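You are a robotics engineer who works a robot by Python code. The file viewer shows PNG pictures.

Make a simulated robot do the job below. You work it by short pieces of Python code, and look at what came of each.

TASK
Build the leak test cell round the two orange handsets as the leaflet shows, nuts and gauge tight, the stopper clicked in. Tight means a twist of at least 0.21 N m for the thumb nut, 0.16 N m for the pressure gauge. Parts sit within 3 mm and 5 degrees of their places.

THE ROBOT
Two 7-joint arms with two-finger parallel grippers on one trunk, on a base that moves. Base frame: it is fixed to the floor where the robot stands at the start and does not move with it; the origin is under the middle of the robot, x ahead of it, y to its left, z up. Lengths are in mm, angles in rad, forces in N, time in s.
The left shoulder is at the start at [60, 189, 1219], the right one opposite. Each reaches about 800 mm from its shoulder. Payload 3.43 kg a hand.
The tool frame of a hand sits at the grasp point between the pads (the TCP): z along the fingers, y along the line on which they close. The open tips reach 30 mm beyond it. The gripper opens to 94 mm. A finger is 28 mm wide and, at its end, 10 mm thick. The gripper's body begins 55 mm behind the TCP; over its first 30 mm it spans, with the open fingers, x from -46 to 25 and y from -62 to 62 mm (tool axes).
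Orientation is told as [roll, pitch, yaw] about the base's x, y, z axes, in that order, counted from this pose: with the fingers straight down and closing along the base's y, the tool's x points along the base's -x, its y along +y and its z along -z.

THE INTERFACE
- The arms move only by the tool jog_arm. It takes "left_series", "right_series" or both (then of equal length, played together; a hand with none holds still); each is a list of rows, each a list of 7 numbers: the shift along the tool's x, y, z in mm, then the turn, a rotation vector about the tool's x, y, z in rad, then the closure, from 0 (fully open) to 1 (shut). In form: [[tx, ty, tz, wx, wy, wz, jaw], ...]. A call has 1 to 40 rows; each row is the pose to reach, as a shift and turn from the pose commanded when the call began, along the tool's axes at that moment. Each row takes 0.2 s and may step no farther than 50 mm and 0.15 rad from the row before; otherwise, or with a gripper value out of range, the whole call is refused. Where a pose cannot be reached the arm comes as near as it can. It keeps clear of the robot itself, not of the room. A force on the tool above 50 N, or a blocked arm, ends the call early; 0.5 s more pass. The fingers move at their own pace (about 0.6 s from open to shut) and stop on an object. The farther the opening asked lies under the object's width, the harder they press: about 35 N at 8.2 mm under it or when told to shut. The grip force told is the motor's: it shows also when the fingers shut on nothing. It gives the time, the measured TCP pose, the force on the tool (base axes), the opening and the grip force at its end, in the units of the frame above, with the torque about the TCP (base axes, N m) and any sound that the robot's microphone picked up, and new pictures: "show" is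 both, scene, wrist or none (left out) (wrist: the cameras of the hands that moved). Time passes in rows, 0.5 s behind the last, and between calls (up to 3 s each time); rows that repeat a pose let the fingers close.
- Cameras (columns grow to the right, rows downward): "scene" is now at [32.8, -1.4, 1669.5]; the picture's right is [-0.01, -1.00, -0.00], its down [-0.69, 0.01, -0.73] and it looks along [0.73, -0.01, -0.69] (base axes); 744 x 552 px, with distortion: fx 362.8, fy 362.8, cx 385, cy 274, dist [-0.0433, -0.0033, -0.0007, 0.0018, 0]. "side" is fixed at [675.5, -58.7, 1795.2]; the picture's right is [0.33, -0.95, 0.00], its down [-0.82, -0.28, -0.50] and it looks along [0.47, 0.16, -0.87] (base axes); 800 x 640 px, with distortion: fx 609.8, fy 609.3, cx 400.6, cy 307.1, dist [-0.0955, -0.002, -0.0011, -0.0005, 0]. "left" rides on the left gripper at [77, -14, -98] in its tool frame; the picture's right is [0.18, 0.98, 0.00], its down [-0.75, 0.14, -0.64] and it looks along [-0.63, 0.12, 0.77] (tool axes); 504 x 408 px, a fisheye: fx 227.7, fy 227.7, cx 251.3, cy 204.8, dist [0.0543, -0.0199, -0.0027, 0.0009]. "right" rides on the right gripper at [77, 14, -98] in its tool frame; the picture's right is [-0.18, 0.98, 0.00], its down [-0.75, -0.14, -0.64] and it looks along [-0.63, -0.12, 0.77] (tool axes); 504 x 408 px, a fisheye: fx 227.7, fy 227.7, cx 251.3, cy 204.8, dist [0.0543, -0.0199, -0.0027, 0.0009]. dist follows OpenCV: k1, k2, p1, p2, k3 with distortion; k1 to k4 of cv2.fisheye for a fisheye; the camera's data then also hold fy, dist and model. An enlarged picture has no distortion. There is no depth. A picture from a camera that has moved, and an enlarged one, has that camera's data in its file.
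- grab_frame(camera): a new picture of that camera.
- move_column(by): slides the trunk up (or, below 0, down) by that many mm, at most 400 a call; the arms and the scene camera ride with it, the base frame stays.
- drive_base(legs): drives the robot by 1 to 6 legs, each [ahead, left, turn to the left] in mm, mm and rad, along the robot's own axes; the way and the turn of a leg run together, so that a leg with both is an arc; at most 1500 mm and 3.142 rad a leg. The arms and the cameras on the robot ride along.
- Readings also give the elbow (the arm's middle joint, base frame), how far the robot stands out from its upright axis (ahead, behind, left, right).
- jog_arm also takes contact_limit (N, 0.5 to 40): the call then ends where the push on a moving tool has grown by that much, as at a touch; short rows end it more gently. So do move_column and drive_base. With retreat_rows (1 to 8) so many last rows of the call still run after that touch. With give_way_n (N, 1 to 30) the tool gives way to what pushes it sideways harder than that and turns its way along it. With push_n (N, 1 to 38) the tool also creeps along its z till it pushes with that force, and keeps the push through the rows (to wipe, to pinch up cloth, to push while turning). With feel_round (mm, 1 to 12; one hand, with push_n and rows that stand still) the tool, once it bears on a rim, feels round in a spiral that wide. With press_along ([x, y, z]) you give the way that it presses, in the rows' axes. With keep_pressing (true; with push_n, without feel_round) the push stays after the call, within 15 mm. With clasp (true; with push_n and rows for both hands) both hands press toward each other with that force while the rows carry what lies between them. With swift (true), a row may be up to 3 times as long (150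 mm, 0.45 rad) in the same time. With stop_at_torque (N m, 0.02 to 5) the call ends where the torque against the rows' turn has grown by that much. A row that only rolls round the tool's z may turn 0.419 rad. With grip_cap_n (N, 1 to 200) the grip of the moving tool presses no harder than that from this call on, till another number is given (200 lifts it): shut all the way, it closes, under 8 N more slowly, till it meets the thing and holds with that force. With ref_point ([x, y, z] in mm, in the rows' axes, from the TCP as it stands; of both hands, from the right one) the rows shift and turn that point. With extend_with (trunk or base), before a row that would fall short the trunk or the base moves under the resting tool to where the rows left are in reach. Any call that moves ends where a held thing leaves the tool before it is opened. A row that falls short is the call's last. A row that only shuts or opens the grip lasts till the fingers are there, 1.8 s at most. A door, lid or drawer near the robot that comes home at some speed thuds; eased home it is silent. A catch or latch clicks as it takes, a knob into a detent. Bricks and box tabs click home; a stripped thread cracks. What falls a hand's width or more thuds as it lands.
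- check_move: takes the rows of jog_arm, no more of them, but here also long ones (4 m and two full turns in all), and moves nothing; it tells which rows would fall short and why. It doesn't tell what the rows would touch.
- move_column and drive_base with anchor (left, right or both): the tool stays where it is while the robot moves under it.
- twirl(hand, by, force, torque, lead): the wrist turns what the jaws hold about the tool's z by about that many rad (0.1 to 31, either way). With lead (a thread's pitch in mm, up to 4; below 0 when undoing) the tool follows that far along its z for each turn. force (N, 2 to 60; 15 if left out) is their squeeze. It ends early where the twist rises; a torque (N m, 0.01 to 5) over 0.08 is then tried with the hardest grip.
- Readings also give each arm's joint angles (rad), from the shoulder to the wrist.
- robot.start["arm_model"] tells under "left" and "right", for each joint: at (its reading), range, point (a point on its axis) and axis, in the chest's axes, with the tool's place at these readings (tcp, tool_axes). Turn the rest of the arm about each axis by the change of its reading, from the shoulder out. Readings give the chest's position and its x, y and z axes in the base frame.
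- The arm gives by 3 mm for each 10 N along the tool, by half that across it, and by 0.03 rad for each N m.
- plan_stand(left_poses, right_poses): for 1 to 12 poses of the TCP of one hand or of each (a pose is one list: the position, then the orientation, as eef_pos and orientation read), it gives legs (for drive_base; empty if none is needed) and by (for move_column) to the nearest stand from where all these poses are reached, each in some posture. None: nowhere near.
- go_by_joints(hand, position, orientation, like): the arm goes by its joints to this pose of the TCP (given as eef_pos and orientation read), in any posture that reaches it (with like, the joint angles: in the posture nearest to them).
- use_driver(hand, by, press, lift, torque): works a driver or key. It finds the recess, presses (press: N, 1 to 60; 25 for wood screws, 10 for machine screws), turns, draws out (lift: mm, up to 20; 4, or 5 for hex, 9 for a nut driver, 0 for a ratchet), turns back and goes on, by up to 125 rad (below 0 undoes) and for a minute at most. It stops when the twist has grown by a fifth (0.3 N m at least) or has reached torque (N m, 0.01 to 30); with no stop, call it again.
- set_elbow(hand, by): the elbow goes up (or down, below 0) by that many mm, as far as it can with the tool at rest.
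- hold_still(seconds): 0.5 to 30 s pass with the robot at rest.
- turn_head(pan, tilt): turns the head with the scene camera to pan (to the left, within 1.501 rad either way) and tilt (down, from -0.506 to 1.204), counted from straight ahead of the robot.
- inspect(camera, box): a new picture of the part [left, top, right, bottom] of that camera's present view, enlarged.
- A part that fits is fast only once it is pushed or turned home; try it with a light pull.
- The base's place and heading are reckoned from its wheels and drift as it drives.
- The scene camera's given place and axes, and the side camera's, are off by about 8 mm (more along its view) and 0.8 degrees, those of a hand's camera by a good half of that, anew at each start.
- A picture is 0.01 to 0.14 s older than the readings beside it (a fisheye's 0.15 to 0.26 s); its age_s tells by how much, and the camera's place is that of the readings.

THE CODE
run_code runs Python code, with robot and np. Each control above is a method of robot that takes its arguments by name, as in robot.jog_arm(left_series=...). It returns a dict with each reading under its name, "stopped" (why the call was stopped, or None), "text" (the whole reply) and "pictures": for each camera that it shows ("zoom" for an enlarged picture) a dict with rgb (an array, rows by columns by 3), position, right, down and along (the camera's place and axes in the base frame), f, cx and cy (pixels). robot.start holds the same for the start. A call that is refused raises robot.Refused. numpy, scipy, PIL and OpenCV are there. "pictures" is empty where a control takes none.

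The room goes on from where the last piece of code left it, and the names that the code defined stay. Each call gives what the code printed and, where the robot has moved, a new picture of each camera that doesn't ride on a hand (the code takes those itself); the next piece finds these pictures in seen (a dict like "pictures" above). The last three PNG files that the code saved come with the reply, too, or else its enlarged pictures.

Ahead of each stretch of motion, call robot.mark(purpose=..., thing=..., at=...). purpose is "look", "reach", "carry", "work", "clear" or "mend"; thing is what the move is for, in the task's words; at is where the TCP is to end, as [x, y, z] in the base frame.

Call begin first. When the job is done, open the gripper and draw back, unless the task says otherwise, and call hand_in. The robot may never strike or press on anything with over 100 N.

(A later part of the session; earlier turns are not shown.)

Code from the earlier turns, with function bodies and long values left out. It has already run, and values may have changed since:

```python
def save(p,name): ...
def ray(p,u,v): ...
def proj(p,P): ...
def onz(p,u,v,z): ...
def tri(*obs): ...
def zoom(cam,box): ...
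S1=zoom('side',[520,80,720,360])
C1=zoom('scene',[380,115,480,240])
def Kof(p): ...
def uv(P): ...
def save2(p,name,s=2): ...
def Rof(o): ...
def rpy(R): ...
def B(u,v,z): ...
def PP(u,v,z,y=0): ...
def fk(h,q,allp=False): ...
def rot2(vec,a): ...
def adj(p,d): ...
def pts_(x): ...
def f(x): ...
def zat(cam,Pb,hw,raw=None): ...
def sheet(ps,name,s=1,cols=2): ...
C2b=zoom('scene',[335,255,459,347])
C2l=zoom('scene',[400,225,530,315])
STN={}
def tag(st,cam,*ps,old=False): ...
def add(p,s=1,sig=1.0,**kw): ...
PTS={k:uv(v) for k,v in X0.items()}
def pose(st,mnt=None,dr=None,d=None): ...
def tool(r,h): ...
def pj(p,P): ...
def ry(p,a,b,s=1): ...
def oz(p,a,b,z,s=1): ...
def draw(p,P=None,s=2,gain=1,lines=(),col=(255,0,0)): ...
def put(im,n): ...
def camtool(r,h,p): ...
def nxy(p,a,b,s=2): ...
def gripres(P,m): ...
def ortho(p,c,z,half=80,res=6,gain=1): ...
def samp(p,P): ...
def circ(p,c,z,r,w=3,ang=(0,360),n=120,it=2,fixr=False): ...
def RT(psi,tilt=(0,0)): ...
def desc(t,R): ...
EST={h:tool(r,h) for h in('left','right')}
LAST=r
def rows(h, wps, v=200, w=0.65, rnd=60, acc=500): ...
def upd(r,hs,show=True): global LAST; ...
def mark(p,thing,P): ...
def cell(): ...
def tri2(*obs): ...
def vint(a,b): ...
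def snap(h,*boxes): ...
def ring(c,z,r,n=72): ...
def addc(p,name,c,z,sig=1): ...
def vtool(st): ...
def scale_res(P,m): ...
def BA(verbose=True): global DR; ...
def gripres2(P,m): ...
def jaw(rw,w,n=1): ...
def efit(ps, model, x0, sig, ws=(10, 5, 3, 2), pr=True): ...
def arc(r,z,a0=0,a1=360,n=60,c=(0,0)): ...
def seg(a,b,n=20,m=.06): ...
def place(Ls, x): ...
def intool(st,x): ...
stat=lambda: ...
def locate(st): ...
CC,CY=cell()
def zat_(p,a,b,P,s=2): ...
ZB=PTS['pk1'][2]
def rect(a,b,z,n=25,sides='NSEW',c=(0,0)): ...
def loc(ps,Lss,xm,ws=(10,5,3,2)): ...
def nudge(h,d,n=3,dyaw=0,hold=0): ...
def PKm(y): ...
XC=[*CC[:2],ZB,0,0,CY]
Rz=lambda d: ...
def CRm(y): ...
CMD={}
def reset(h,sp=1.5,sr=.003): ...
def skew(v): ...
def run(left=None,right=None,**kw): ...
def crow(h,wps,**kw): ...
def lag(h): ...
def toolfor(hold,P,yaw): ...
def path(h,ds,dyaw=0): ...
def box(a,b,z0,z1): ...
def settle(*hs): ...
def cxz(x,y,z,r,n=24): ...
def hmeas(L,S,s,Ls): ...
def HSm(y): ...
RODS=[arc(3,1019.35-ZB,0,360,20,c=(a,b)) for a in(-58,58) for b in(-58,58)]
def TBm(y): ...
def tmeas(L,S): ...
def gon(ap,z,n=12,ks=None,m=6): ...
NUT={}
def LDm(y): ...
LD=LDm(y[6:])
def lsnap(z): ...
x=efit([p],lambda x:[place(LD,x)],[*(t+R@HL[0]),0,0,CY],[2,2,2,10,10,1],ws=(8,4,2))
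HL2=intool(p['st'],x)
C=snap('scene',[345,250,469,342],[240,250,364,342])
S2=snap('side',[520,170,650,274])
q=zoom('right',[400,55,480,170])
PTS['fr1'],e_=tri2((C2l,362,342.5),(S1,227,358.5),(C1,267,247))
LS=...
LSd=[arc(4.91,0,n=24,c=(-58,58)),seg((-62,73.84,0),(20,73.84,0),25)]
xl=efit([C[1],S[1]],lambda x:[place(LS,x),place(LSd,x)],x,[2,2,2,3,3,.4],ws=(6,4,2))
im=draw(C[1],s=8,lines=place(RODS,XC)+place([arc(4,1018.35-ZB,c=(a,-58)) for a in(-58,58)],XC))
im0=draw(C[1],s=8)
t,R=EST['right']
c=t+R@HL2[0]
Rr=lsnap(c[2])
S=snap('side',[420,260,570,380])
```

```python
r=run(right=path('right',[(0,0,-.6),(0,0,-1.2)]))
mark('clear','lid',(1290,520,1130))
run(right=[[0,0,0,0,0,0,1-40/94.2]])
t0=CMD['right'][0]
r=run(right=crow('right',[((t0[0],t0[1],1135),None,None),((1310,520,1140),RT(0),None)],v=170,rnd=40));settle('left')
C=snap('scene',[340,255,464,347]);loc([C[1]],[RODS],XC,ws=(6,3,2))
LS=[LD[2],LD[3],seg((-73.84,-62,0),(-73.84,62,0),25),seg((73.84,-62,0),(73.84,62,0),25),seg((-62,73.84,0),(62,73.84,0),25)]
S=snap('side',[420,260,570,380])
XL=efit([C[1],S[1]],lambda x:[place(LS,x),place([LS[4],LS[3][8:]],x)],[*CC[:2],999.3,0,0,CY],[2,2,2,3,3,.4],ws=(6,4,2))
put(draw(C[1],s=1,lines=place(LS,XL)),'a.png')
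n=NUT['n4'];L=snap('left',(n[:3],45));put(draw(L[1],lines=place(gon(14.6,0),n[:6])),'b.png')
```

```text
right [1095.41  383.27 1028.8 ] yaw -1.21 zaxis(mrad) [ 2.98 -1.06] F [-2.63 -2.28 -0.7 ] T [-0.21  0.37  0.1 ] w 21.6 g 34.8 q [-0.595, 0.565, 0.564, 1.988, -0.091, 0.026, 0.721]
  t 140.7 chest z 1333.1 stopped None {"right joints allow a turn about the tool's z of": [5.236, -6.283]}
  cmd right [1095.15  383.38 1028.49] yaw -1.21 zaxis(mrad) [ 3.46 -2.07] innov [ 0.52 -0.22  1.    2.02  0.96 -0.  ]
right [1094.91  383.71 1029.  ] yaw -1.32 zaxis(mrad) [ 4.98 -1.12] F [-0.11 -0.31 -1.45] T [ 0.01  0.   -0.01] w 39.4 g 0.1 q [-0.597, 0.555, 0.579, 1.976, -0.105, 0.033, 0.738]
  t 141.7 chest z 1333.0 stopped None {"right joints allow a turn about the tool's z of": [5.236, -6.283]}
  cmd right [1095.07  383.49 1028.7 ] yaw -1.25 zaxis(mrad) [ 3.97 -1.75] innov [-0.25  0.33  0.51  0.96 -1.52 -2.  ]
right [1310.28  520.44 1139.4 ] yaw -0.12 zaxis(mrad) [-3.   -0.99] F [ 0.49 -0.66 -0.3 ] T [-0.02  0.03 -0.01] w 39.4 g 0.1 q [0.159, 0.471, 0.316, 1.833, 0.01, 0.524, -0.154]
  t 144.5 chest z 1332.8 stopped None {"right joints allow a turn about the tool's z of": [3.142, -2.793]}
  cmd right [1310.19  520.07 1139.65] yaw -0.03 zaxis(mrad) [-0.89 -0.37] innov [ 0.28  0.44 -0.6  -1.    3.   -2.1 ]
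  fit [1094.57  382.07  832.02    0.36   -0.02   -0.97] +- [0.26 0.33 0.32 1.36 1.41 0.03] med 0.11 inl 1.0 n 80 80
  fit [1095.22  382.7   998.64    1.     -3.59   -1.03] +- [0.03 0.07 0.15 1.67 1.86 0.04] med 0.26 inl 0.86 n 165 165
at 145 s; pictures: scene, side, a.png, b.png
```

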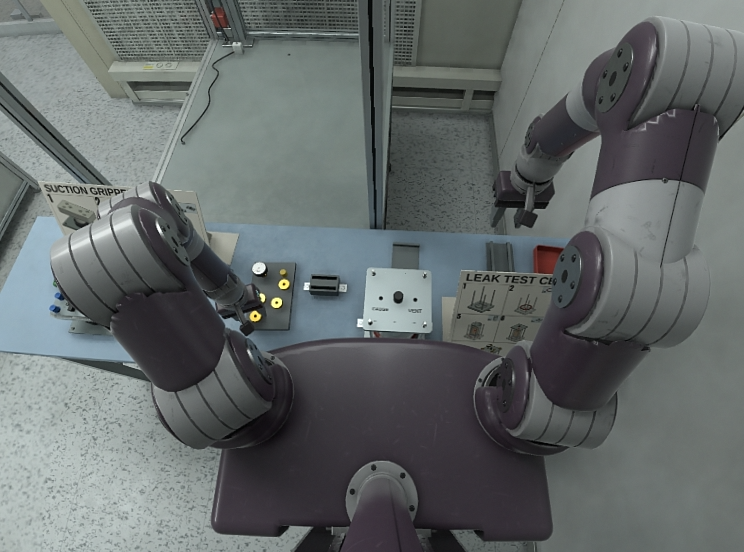

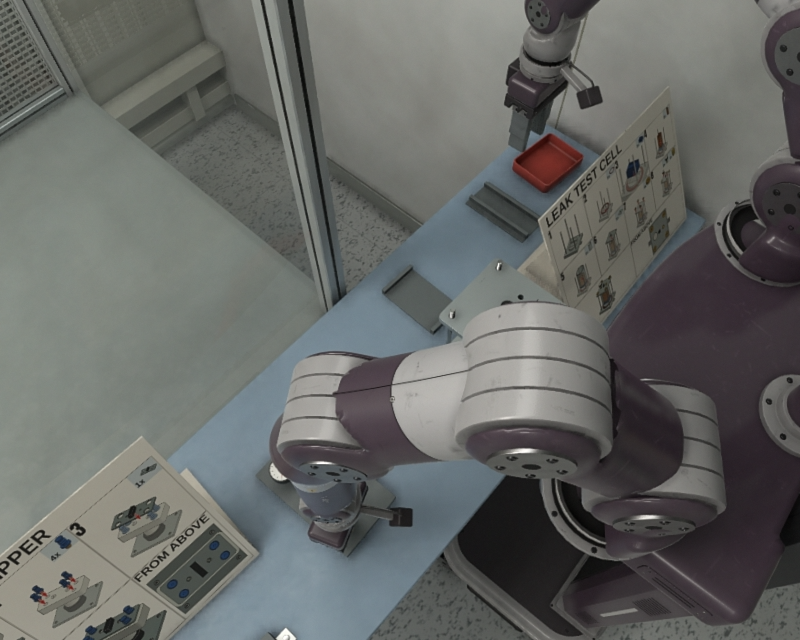

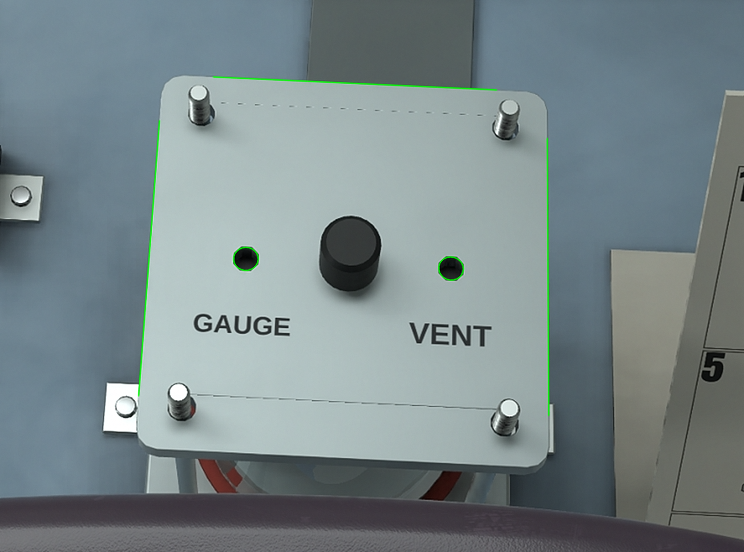

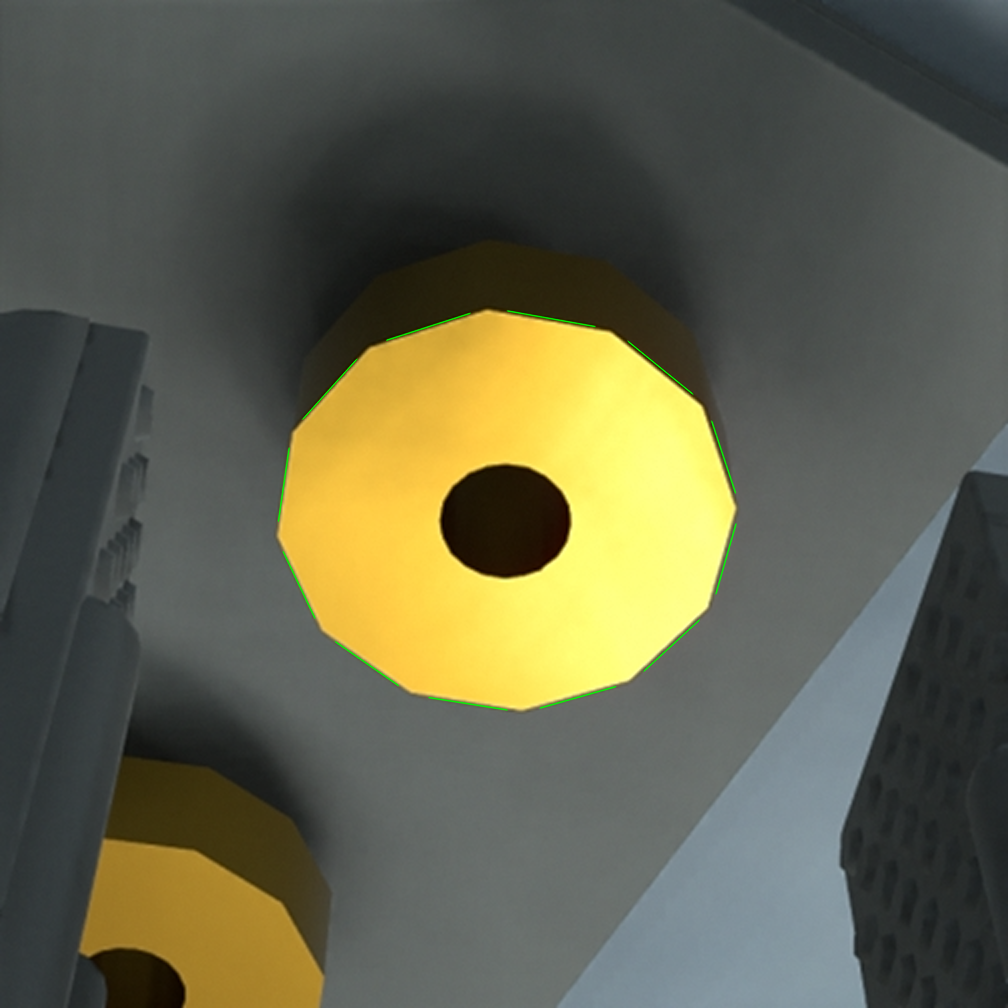

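```python
XL=np.array([1095.2,382.65,998.9,0,0,-1.03]);ZR=1019.35
RODP={k:place([np.array([[a,b,ZR-ZB]])],XC)[0][0] for k,a,b in(('A',58,58),('B',58,-58),('C',-58,-58),('D',-58,58))}
NM=gon(14.52,0)+[arc(4.2,0,n=20)]
def nutpick(k,yaw):
    n=NUT[k];L=snap('left',(n[:3],45));p=L[1]
    x=efit([p],lambda x:[place(NM,x)],n[:6],[3,3,1,.5,.5,3],ws=(28,14,6,3,2));tv=vtool(p['st'])[0];d=x[:3]+[0,0,19.3]-tv;print('to nut',d);assert np.linalg.norm(d[:2])<6 and abs(x[2]-n[2])<3.5
    t0=CMD['left'][0];mark('reach','thumb nut',x[:3]+[0,0,19])
    rw=crow('left',[(t0+[d[0]*.8,d[1]*.8,d[2]*.4],RT(yaw),None),(t0+d*[.8,.8,1],None,40)],v=50,rnd=5)
    r=run(left=jaw(jaw(rw,33),15,2));assert 27<r['left_grip_width']<31
    return nuthold(x[5])
def nuthold(yw,z=19.3):
    t,R=EST['left'];L=snap('left',(t+R@[0,0,22],45));p=L[1];t,R=vtool(p['st'])
    x=efit([p],lambda x:[place(NM,x)],[*(t+R@[0,0,z]),0,0,yw],[3,3,2,5,5,3],ws=(20,10,5,3,2));H_=intool(p['st'],x);print('nut in tool',H_[0],H_[1][:,2]*1000)
    put(draw(p,lines=place(NM,x)),'c.png');return H_
HNu=nutpick('n4',NUT['n4'][5]+30)
```

```text
fit [720.78 385.85 826.68   0.06   0.04  -9.62] +- [0.03 0.04 0.08 0.49 0.49 0.26] med 0.09 inl 0.98 n 92 92
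to nut [ -0.48   3.23 -25.36]
left [722.6  386.23 847.6 ] yaw 20.91 zaxis(mrad) [-0.49  4.09] F [-0.24 -0.12  0.44] T [-0.02  0.01  0.  ] w 29.0 g 34.7 q [0.569, 0.909, 1.175, 1.038, 0.079, 0.016, -0.297]
  t 147.0 chest z 1332.8 stopped None {"left joints allow a turn about the tool's z of": [5.585, -5.934]}
  cmd left [720.95 386.16 846.92] yaw 20.52 zaxis(mrad) [-0.22  1.11] innov [ 2.17 -0.29  1.02  4.1   0.48  8.76]
  fit [722.34 385.51 827.75  -1.55   4.44  -9.78] +- [0.05 0.07 0.12 2.08 2.15 0.25] med 0.1 inl 0.87 n 84 92
nut in tool [-0.3  -0.19 20.23] [  -3.1    -2.37 -999.99]
at 147 s; pictures: scene, side, c.png
```

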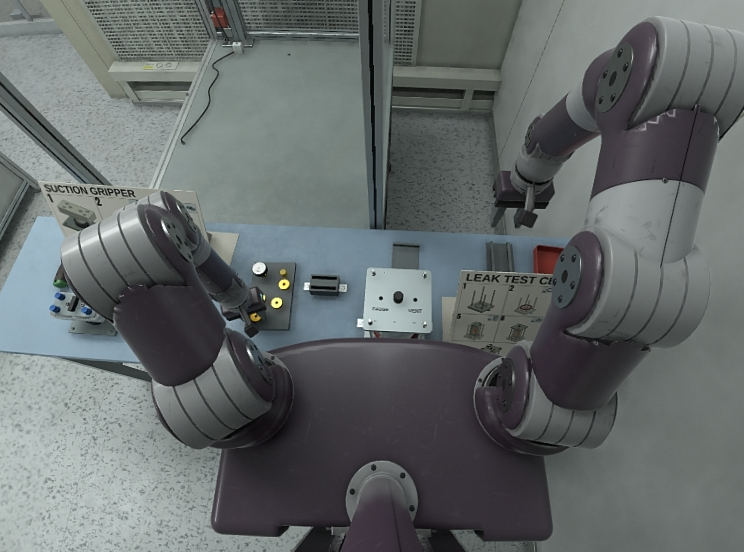

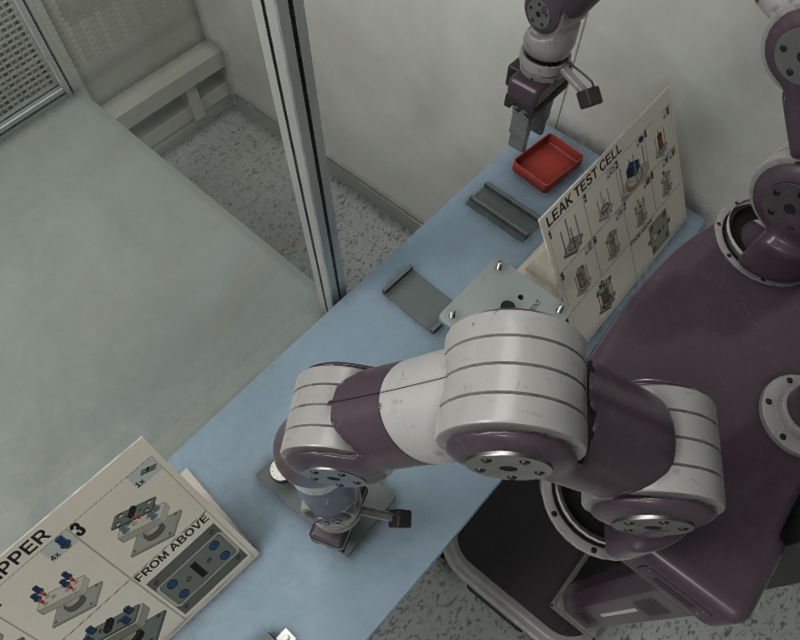

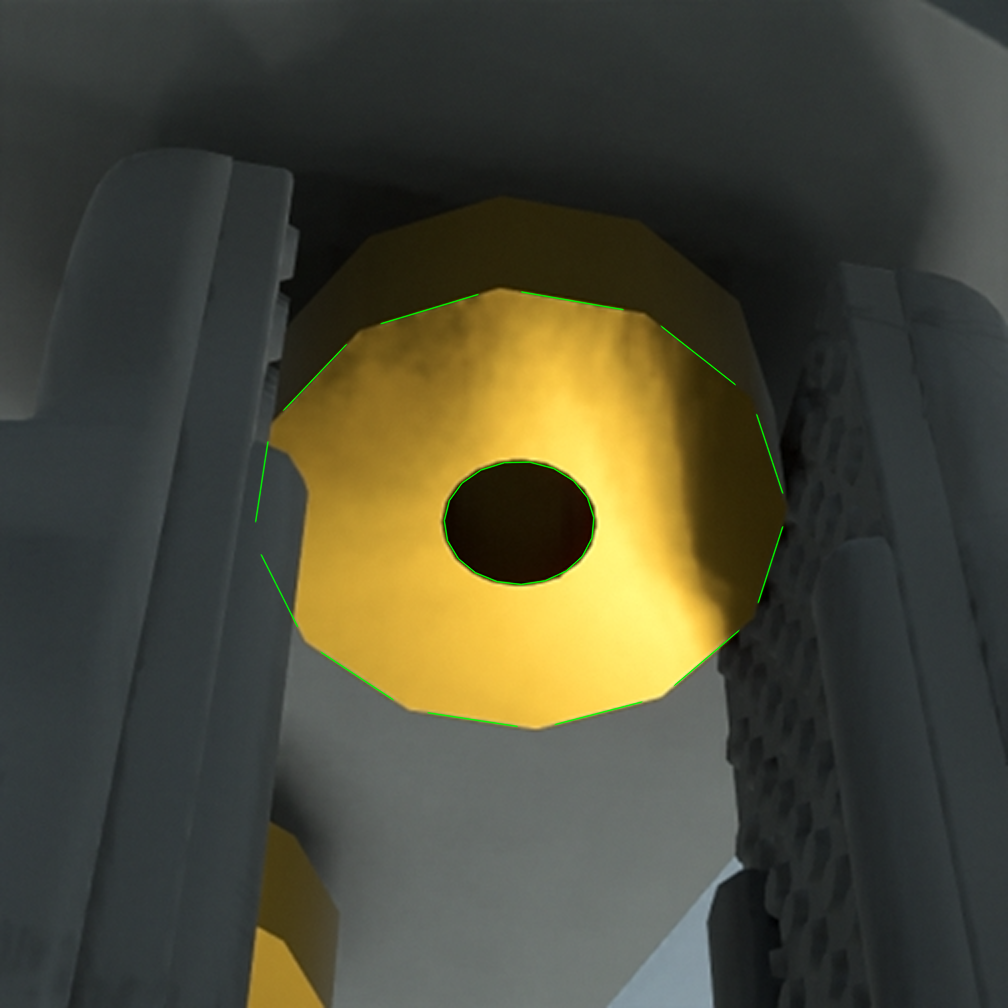

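```python
def visible(raw,P,held=(17,15,37)):
    h=STN[raw['st']]['cam'];t,R=vtool(raw['st']);c=(pose(raw['st'])[0]-t)@R;Q=(P-t)@R;w=LAST[h+'_grip_width']/2
    S=c+np.linspace(0.05,.97,120)[:,None,None]*(Q-c)[None];x,y,z=S[...,0],abs(S[...,1]),S[...,2]
    hit=((abs(x)<17)&(y>w-4)&(y<w+np.where(z>9,14,20))&(z<33))|((x<28)&(y<65)&(z<-52))|((np.hypot(x,y)<held[0])&(z>held[1])&(z<held[2]))
    q=pj(raw,P);return ~hit.any(0)&(q[:,1]>8)&(np.hypot(q[:,0]-251,q[:,1]-205)<215)
FEAT={'rod'+k:[arc(3,ZR,n=20,c=RODP[k])] for k in RODP}
FEAT.update(G=place([LD[2]],XL),V=place([LD[3]],XL))
for i in range(4):
    for j,(a,b) in enumerate(((-64,-24),(-20,20),(24,64))): FEAT['e%d%d'%(i,j)]=place([seg((a,73.84,0),(b,73.84,0),12,0)@Rz(90*i).T],XL)
def lidloc(held=(17,15,37),name='a.png'):
    raw=snap('left')[0];ps=[];Lss=[];cam=pose(raw['st'])[0];cl=(cam-XL[:3])@Rz(XL[5])
    for k,Ls in FEAT.items():
        if k[0]=='e' and (cl@Rz(90*int(k[1])))[1]>72: continue
        P=np.concatenate(Ls)
        if visible(raw,P,held).mean()<.9: continue
        q=pj(raw,P);c=(q.max(0)+q.min(0))/2;hw=max(36,(q.max(0)-q.min(0)).max()/2+8)
        p=zoom('left',[int(max(0,c[0]-hw)),int(max(0,c[1]-hw)),int(min(504,c[0]+hw)),int(min(408,c[1]+hw))]);p['st']=raw['st'];ps.append(p);Lss.append([L_-XL[:3] for L_ in Ls]);print(k,end=' ')
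    loc(ps,Lss,[*XL[:3],0,0,0],ws=(24,14,7,4,2));lag('left')
    put(draw(raw,lines=[L_+XL[:3] for Ls in Lss for L_ in Ls]),name)
def nutcarry(k,yaw):
    g=RODP[k]+[0,0,5+15.4];R=RT(yaw);tt=g-R@HNu[0];t0=CMD['left'][0];mark('carry','thumb nut',tt-[0,0,8])
    rw=crow('left',[((t0[0],t0[1],900),None,None),((880,max(430,t0[1]),1085),RT((yaw+np.degrees(np.arctan2(*CMD['left'][1][1::-1,0]))+90)/2),None),((tt[0],tt[1],1095),R,None),(tt,None,None)],v=190,rnd=[25,80,20])
    c=robot.check_move(left_series=rw);print(len(rw),c['text']);assert 'every row' in c['text']
    run(left=rw);settle('left');return nutoff(k)
def nutoff(k):
    lidloc();t,R=EST['left'];e=t+R@(HNu[0]+[0,0,15.4])-RODP[k];print('nut bottom - rod top',e);return e
e=nutcarry('D',60)
S=snap('side',(RODP['D'],60));t,R=EST['left'];put(draw(S[1],s=1,lines=[ring(t+R@HNu[0],t[2]-HNu[0][2],15)]),'b.png');_=nuthold(60,20.2)
```

```text
15 every row is in reach
left [1038.44  442.69 1058.4 ] yaw 60.27 zaxis(mrad) [-2.23  0.12] F [-0.63 -0.04 -0.5 ] T [-0.01  0.03 -0.02] w 29.0 g 34.8 q [-0.503, 0.251, 1.019, 1.484, -0.007, 0.387, 1.548]
  t 151.0 chest z 1334.6 stopped None {"left joints allow a turn about the tool's z of": [4.538, -1.396]}
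  cmd left [1037.95  441.12 1059.51] yaw 60.06 zaxis(mrad) [-0.7  -0.21] innov [ 0.65  2.14 -1.58  0.13  2.23  4.71]
rodC G e01 e10 e11 e22   fit [1094.56  382.45  997.8    -0.96   -2.41    0.  ] +- [0.04 0.04 0.07 1.03 0.98 0.04] med 0.31 inl 0.72 n 92 92
  L72 [1039.21  441.49 1059.2 ] yaw 60.17 zaxis(mrad) [-5.3   1.24]
  actual-cmd tang 0.94 rad 0.92 z -0.31
nut bottom - rod top [1.23 0.98 4.22]
  fit [1038.11  441.72 1037.62   -2.33    1.33   59.56] +- [0.08 0.03 0.12 1.99 2.3  0.25] med 0.09 inl 0.88 n 84 92
nut in tool [-0.41 -0.19 20.3 ] [   -2.65    -1.49 -1000.  ]
at 152 s; pictures: scene, side, a.png, b.png, c.png
```

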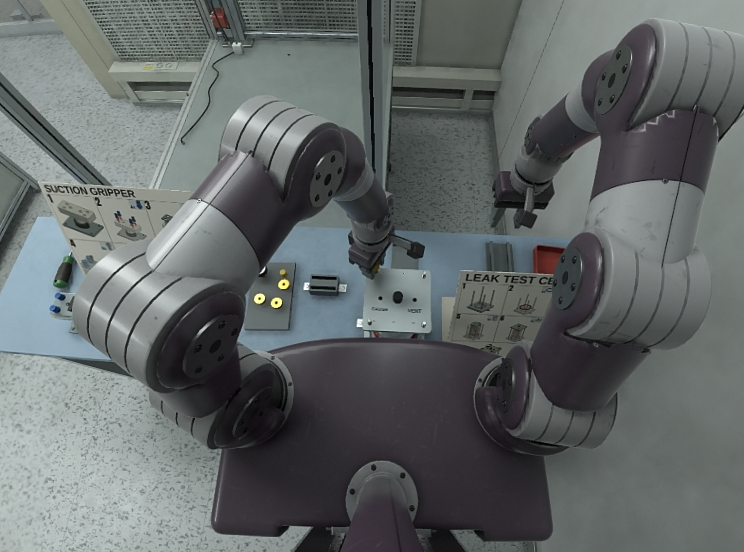

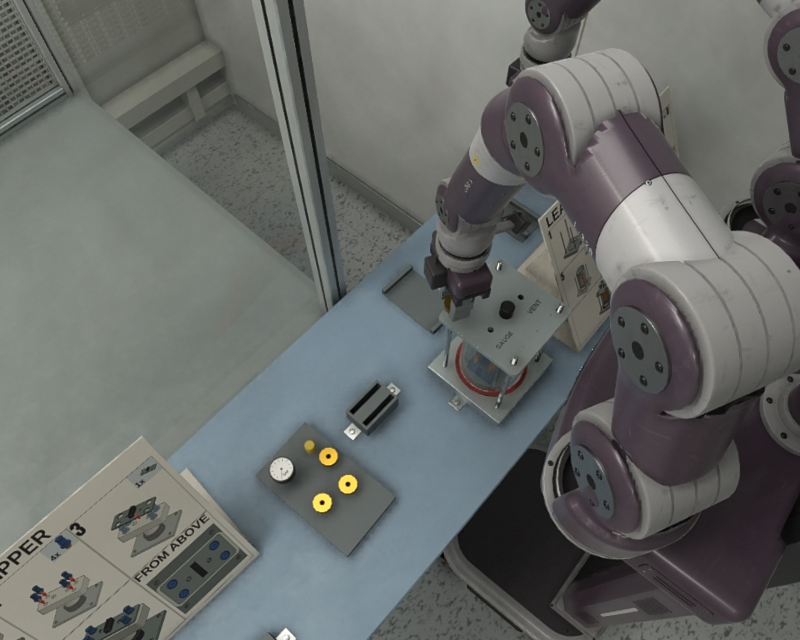

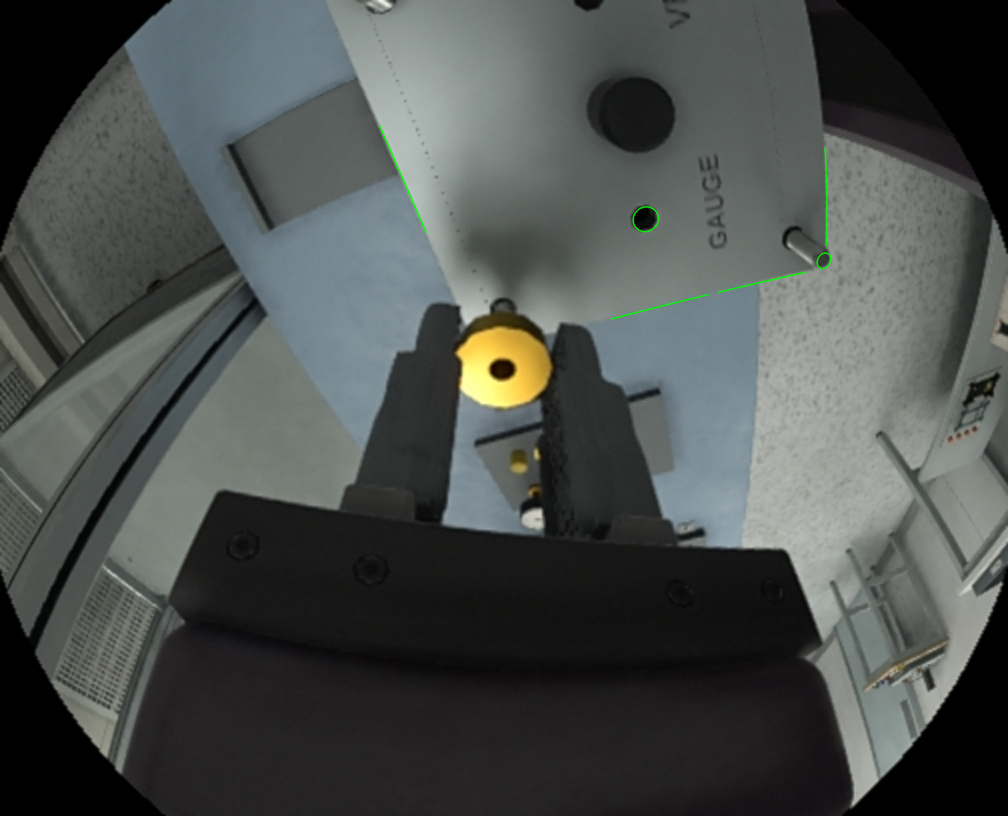

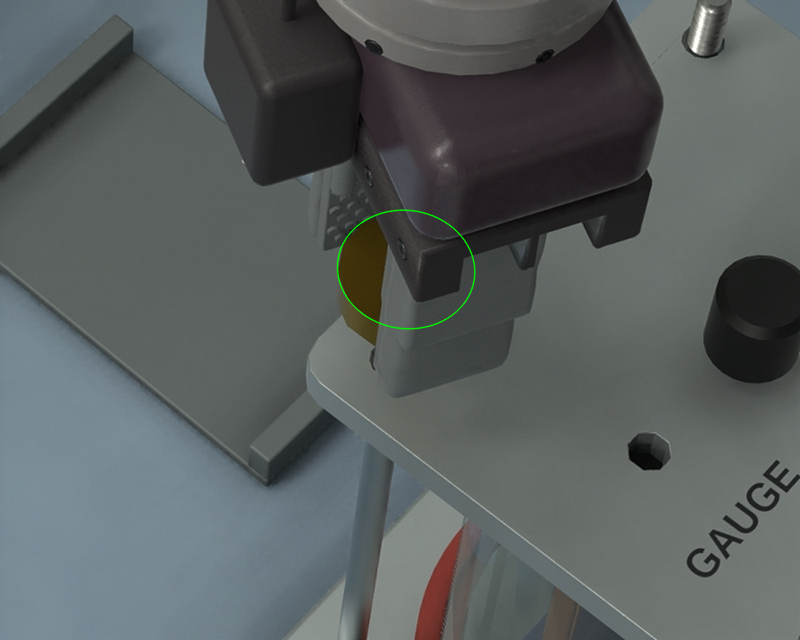

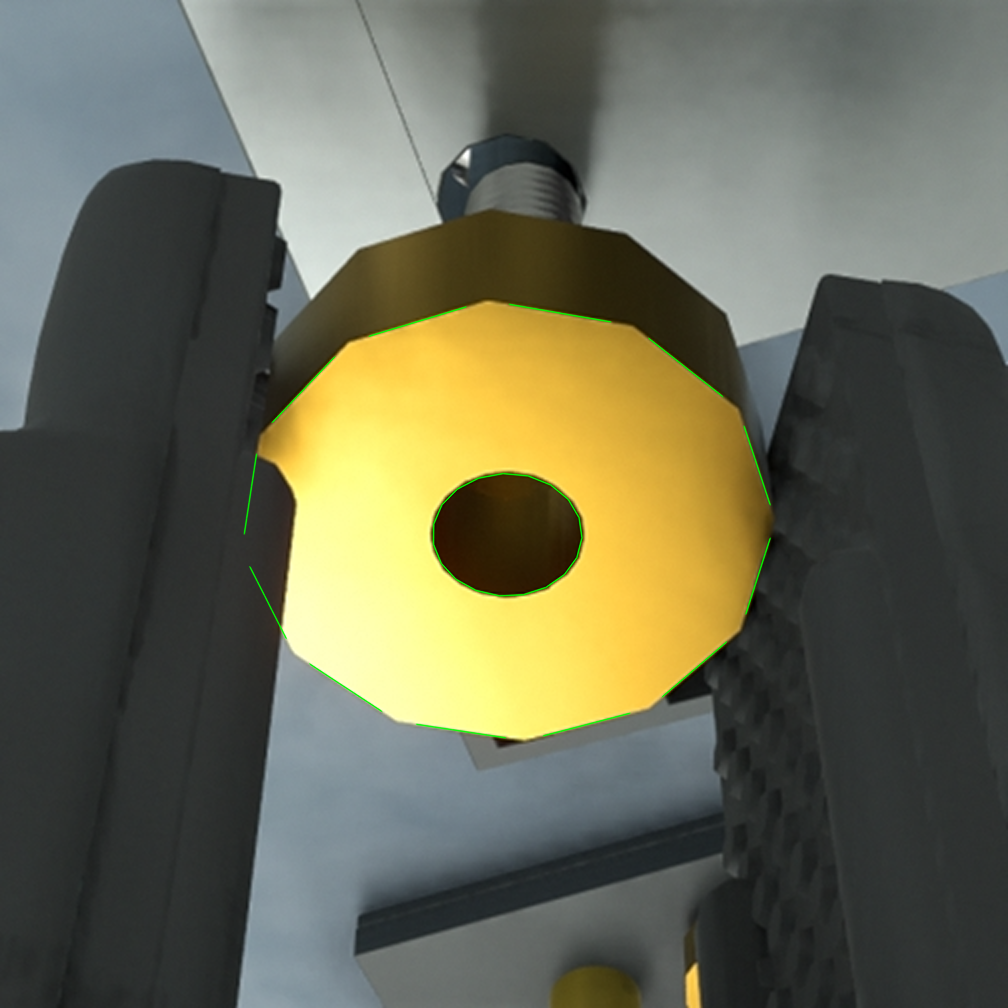

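```python
def setdown(e,depth,lim=5,g=.8):
    d=-e[:2]*g;zs=np.arange(2.5,e[2]+depth+.1,1.5)
    r=run(left=path('left',[(d[0]*.6,d[1]*.6,-.5),(d[0],d[1],-1.3)]+[(d[0],d[1],-z) for z in zs]),contact_limit=lim);settle('left');print(LAST['left_mean force']);return r
r=setdown(e,23);e=nutoff('D');_=nuthold(60,20.2)
```

```text
left [1035.79  440.73 1054.9 ] yaw 60.27 zaxis(mrad) [-3.97  1.12] F [-0.05 -0.67 -0.7 ] T [ 0.    0.   -0.03] w 29.0 g 35.7 q [-0.499, 0.255, 1.026, 1.487, -0.009, 0.372, 1.546]
  t 153.5 chest z 1334.5 stopped stopped in row 7 (left hand): the force on the tool changed by as much as was asked; the commanded pose now lies on the row's line, as far along as the tool got {"left joints allow a turn about the tool's z of": [4.538, -1.396], 'stopped in row 7 (left hand)': "the force on the tool changed by as much as was asked; the commanded pose now lies on the row's line, as far along as the tool got"}
[0.27, -0.3, -0.3]
rodC G e01 e10 e11 e22   fit [1094.98  383.13  998.08   -2.31   -4.22    0.04] +- [0.04 0.04 0.07 1.04 0.96 0.04] med 0.32 inl 0.68 n 92 92
  L75 [1036.83  439.51 1055.23] yaw 60.19 zaxis(mrad) [-6.36  1.75]
  actual-cmd tang 1.49 rad -0.58 z 0.33
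nut bottom - rod top [-1.18 -0.98  0.25]
  fit [1036.05  440.37 1033.87   -3.64    1.1    59.7 ] +- [0.08 0.03 0.12 1.99 2.29 0.25] med 0.1 inl 0.93 n 84 92
nut in tool [-0.36 -0.15 20.17] [  -2.43   -2.14 -999.99]
at 154 s; pictures: scene, side, a.png, c.png
```

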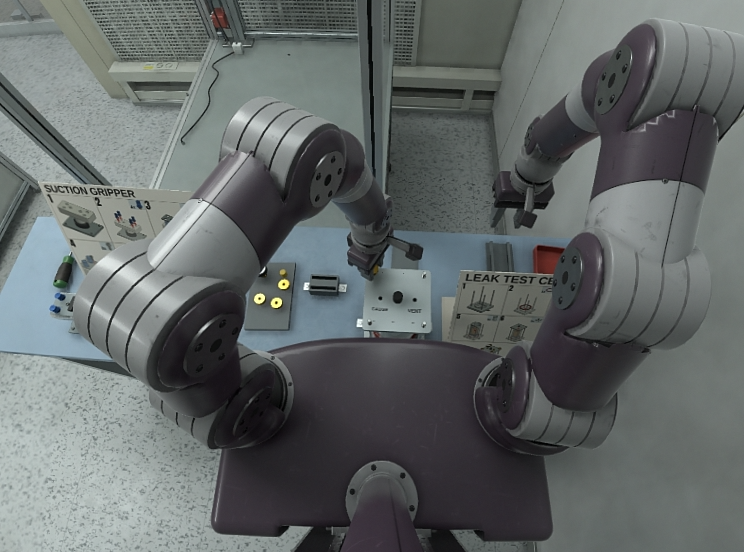

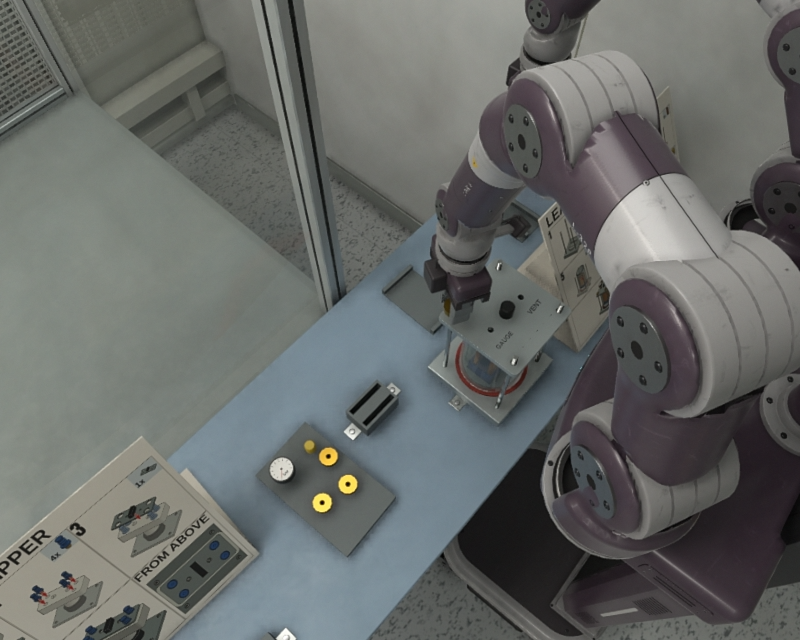

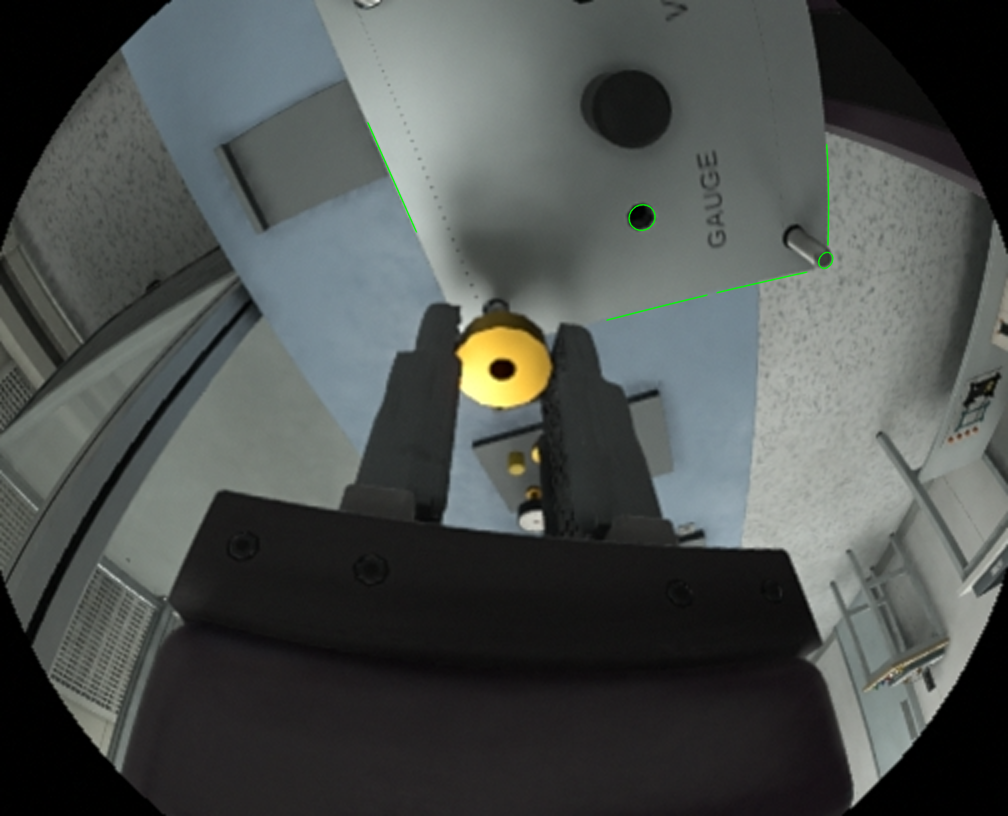

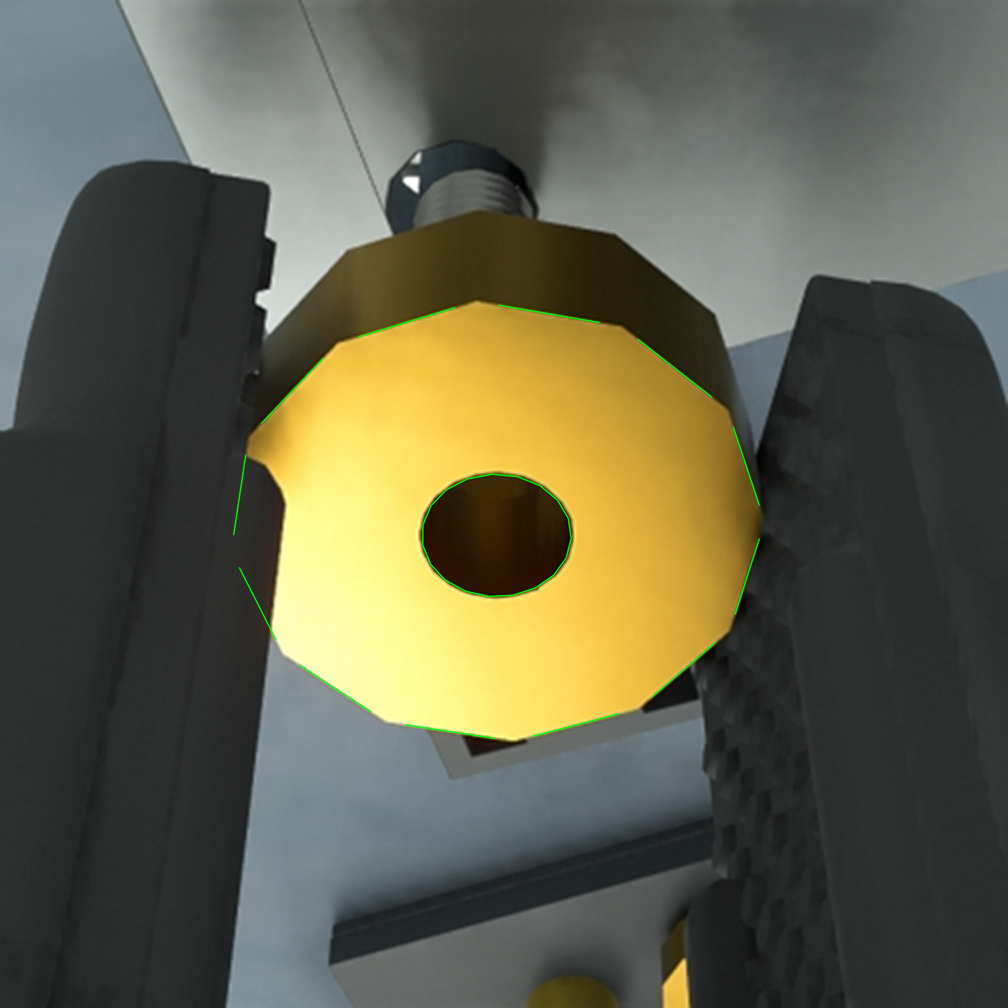

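```python
d=-e[:2]
r=run(left=path('left',[(d[0]*.6,d[1]*.6,.3),(d[0],d[1],.3)]+[(d[0],d[1],-z) for z in np.arange(.5,24,1.5)]),contact_limit=5);settle('left');print(LAST['left_mean force'])
e=nutoff('D');_=nuthold(60,20.2)
```

```text
left [1038.43  441.39 1054.5 ] yaw 60.21 zaxis(mrad) [-3.84  3.35] F [-0.25  0.87 -0.6 ] T [ 0.03 -0.01 -0.01] w 29.0 g 34.9 q [-0.506, 0.262, 1.025, 1.48, -0.014, 0.372, 1.555]
  t 155.8 chest z 1334.6 stopped stopped in row 6 (left hand): the force on the tool changed by as much as was asked; the commanded pose now lies on the row's line, as far along as the tool got {"left joints allow a turn about the tool's z of": [4.538, -1.396], 'stopped in row 6 (left hand)': "the force on the tool changed by as much as was asked; the commanded pose now lies on the row's line, as far along as the tool got"}
[-0.08, 1.39, -0.8]
rodC G e01 e10 e11 e22   fit [1093.72  382.86  997.85   -0.24   -1.33   -0.09] +- [0.04 0.04 0.07 1.02 1.1  0.04] med 0.42 inl 0.64 n 92 92
  L77 [1038.75  440.17 1054.27] yaw 60.21 zaxis(mrad) [-4.65  3.41]
  actual-cmd tang 0.86 rad -0.92 z -0.23
nut bottom - rod top [ 0.8  -0.26 -0.71]
  fit [1036.95  440.91 1032.81   -0.66    1.8    59.57] +- [0.08 0.03 0.12 1.98 2.31 0.25] med 0.09 inl 0.83 n 84 92
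nut in tool [-0.42 -0.18 20.32] [  -3.23   -2.57 -999.99]
at 156 s; pictures: scene, side, a.png, c.png
```

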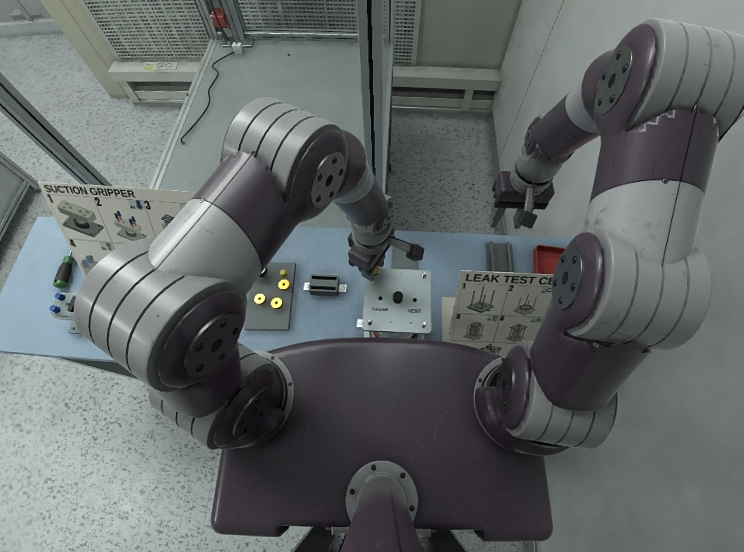

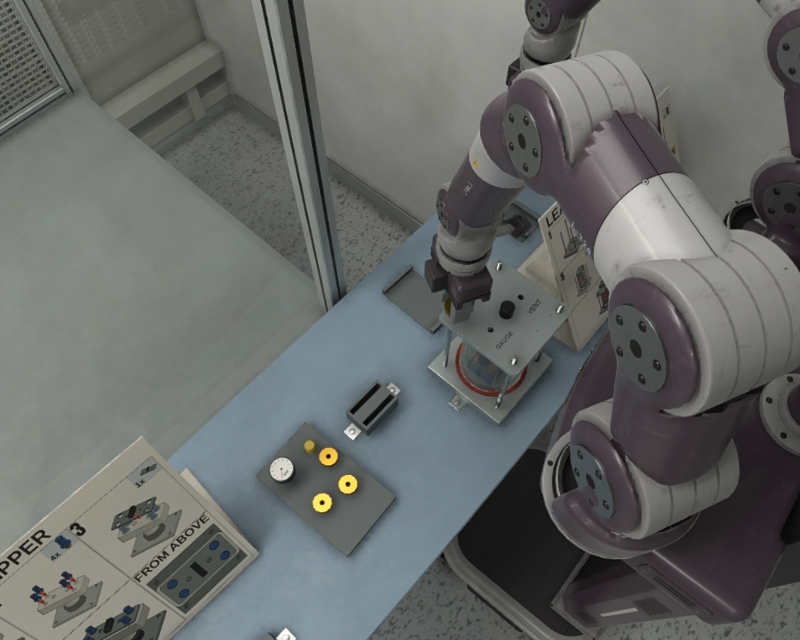

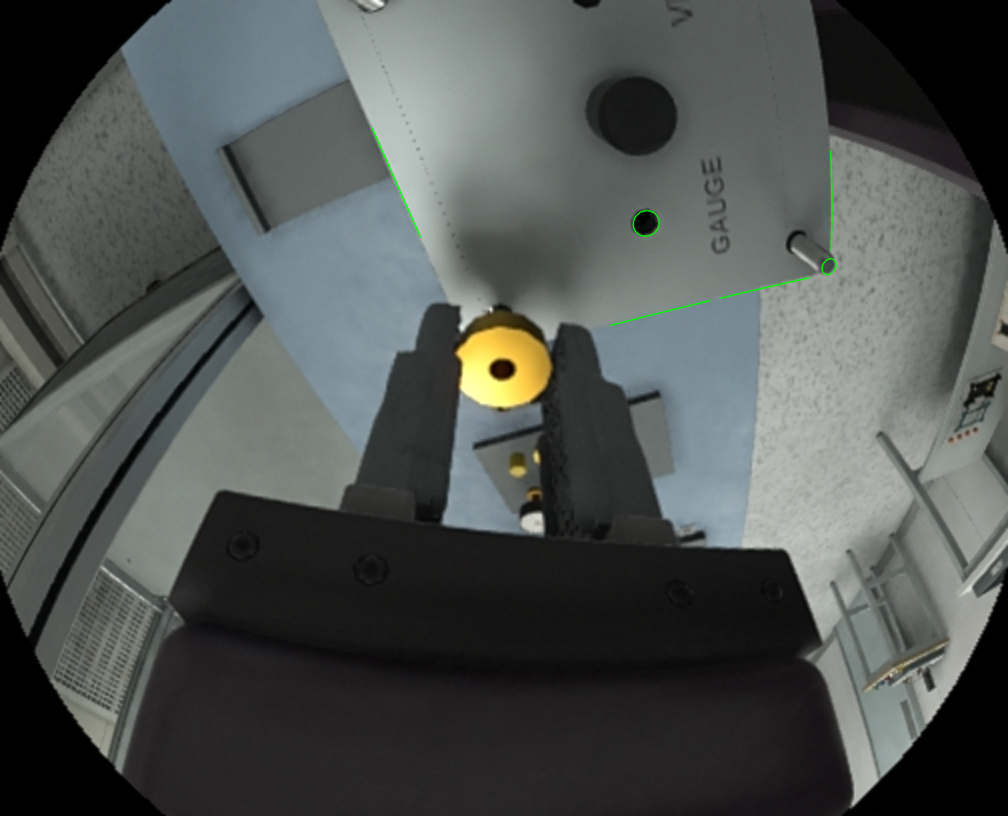

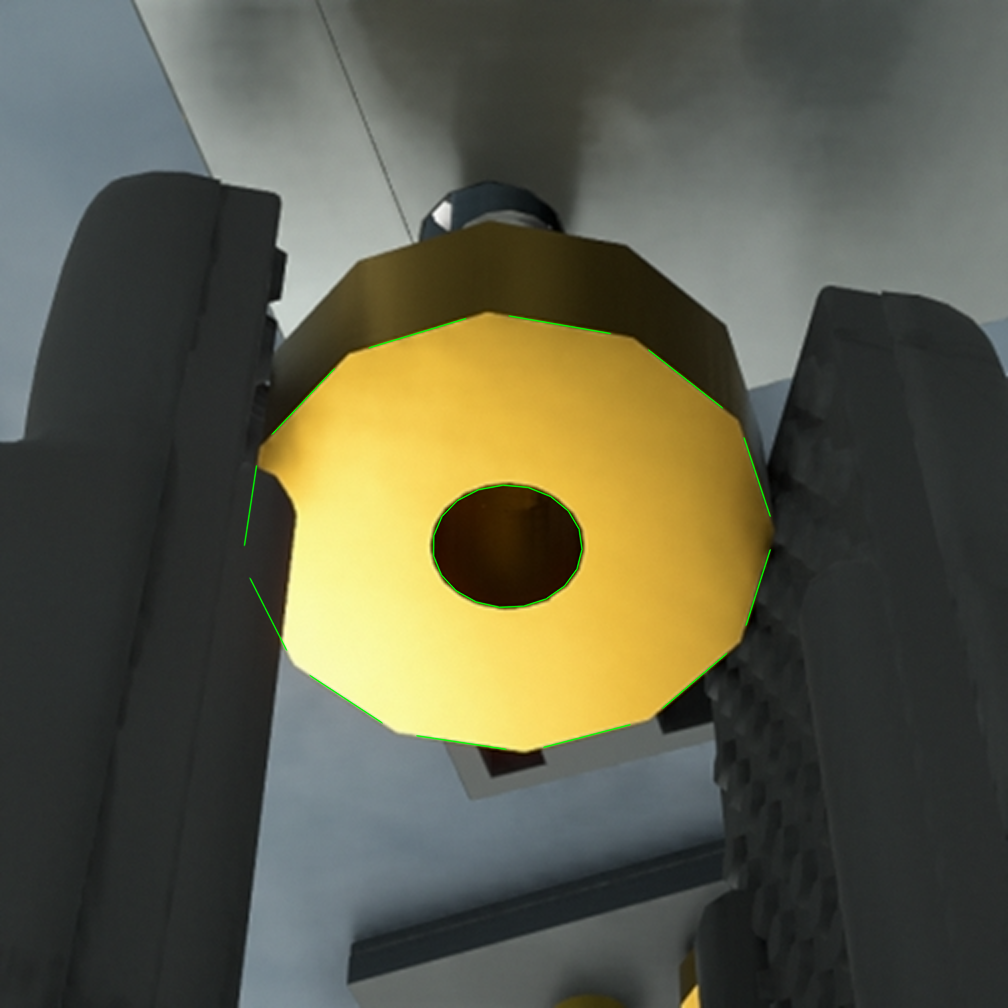

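```python
mark('work','thumb nut',RODP['D']+[0,0,30])
r=run(left=path('left',[(0,0,0)]*3),push_n=8,feel_round=2);print(r['text'][-500:]);settle('left');print(LAST['left_mean force'])
e=nutoff('D');_=nuthold(60,20.2)
```

```text
left [1037.5   441.55 1038.2 ] yaw 59.64 zaxis(mrad) [ 6.61 -8.51] F [-1.64  1.17  6.31] T [-0.02 -0.08 -0.01] w 29.0 g 35.0 q [-0.49, 0.321, 1.019, 1.463, 0.035, 0.34, 1.484]
  t 172.7 chest z 1333.6 stopped stopped in row 3 (left hand): it sank and bears again, or is held from two sides; the commanded pose is now the measured one {"left joints allow a turn about the tool's z of": [4.538, -1.396], 'the left tool went since the first touch': [-0.1, 0.4, -0.4], 'stopped in row 3 (left hand)': 'it sank and bears again, or is held from two sides; the commanded pose is now the measured one'}
's z of: [4.538, -1.396]
the left tool went since the first touch: [-0.1, 0.4, -0.4]
trunk travel left (down, up): [-906.0, 84.0]
robot x, y, heading: [1022.2, -327.7, 1.192]
stands out: [479.0, 258.0, 276.0, 297.0]
chest position: [1024.0, -328.8, 1333.6]
chest axes: [[0.3704, 0.9289, -0.0012], [-0.9289, 0.3704, 0.0014], [0.0017, 0.0006, 1.0]]
head pan, tilt: [0.0, 1.148]
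stopped in row 3 (left hand): it sank and bears again, or is held from two sides; the commanded pose is now the measured one
[2.35, -4.4, 1.97]
rodC G e01 e10 e11   fit [1094.14  383.62  999.57    0.76   -2.84    0.06] +- [0.04 0.04 0.06 1.19 1.02 0.04] med 0.45 inl 0.65 n 80 80
  L79 [1038.18  440.76 1038.23] yaw 59.58 zaxis(mrad) [ 5.64 -7.87]
  actual-cmd tang 0.96 rad -0.37 z 0.03
nut bottom - rod top [  0.59  -0.07 -16.76]
  fit [1036.68  441.96 1018.73    0.44    1.02   58.4 ] +- [0.08 0.03 0.13 2.04 2.41 0.25] med 0.09 inl 0.81 n 83 92
nut in tool [-0.61 -0.16 20.04] [  12.02    1.7  -999.93]
at 173 s; pictures: scene, side, a.png, c.png
```

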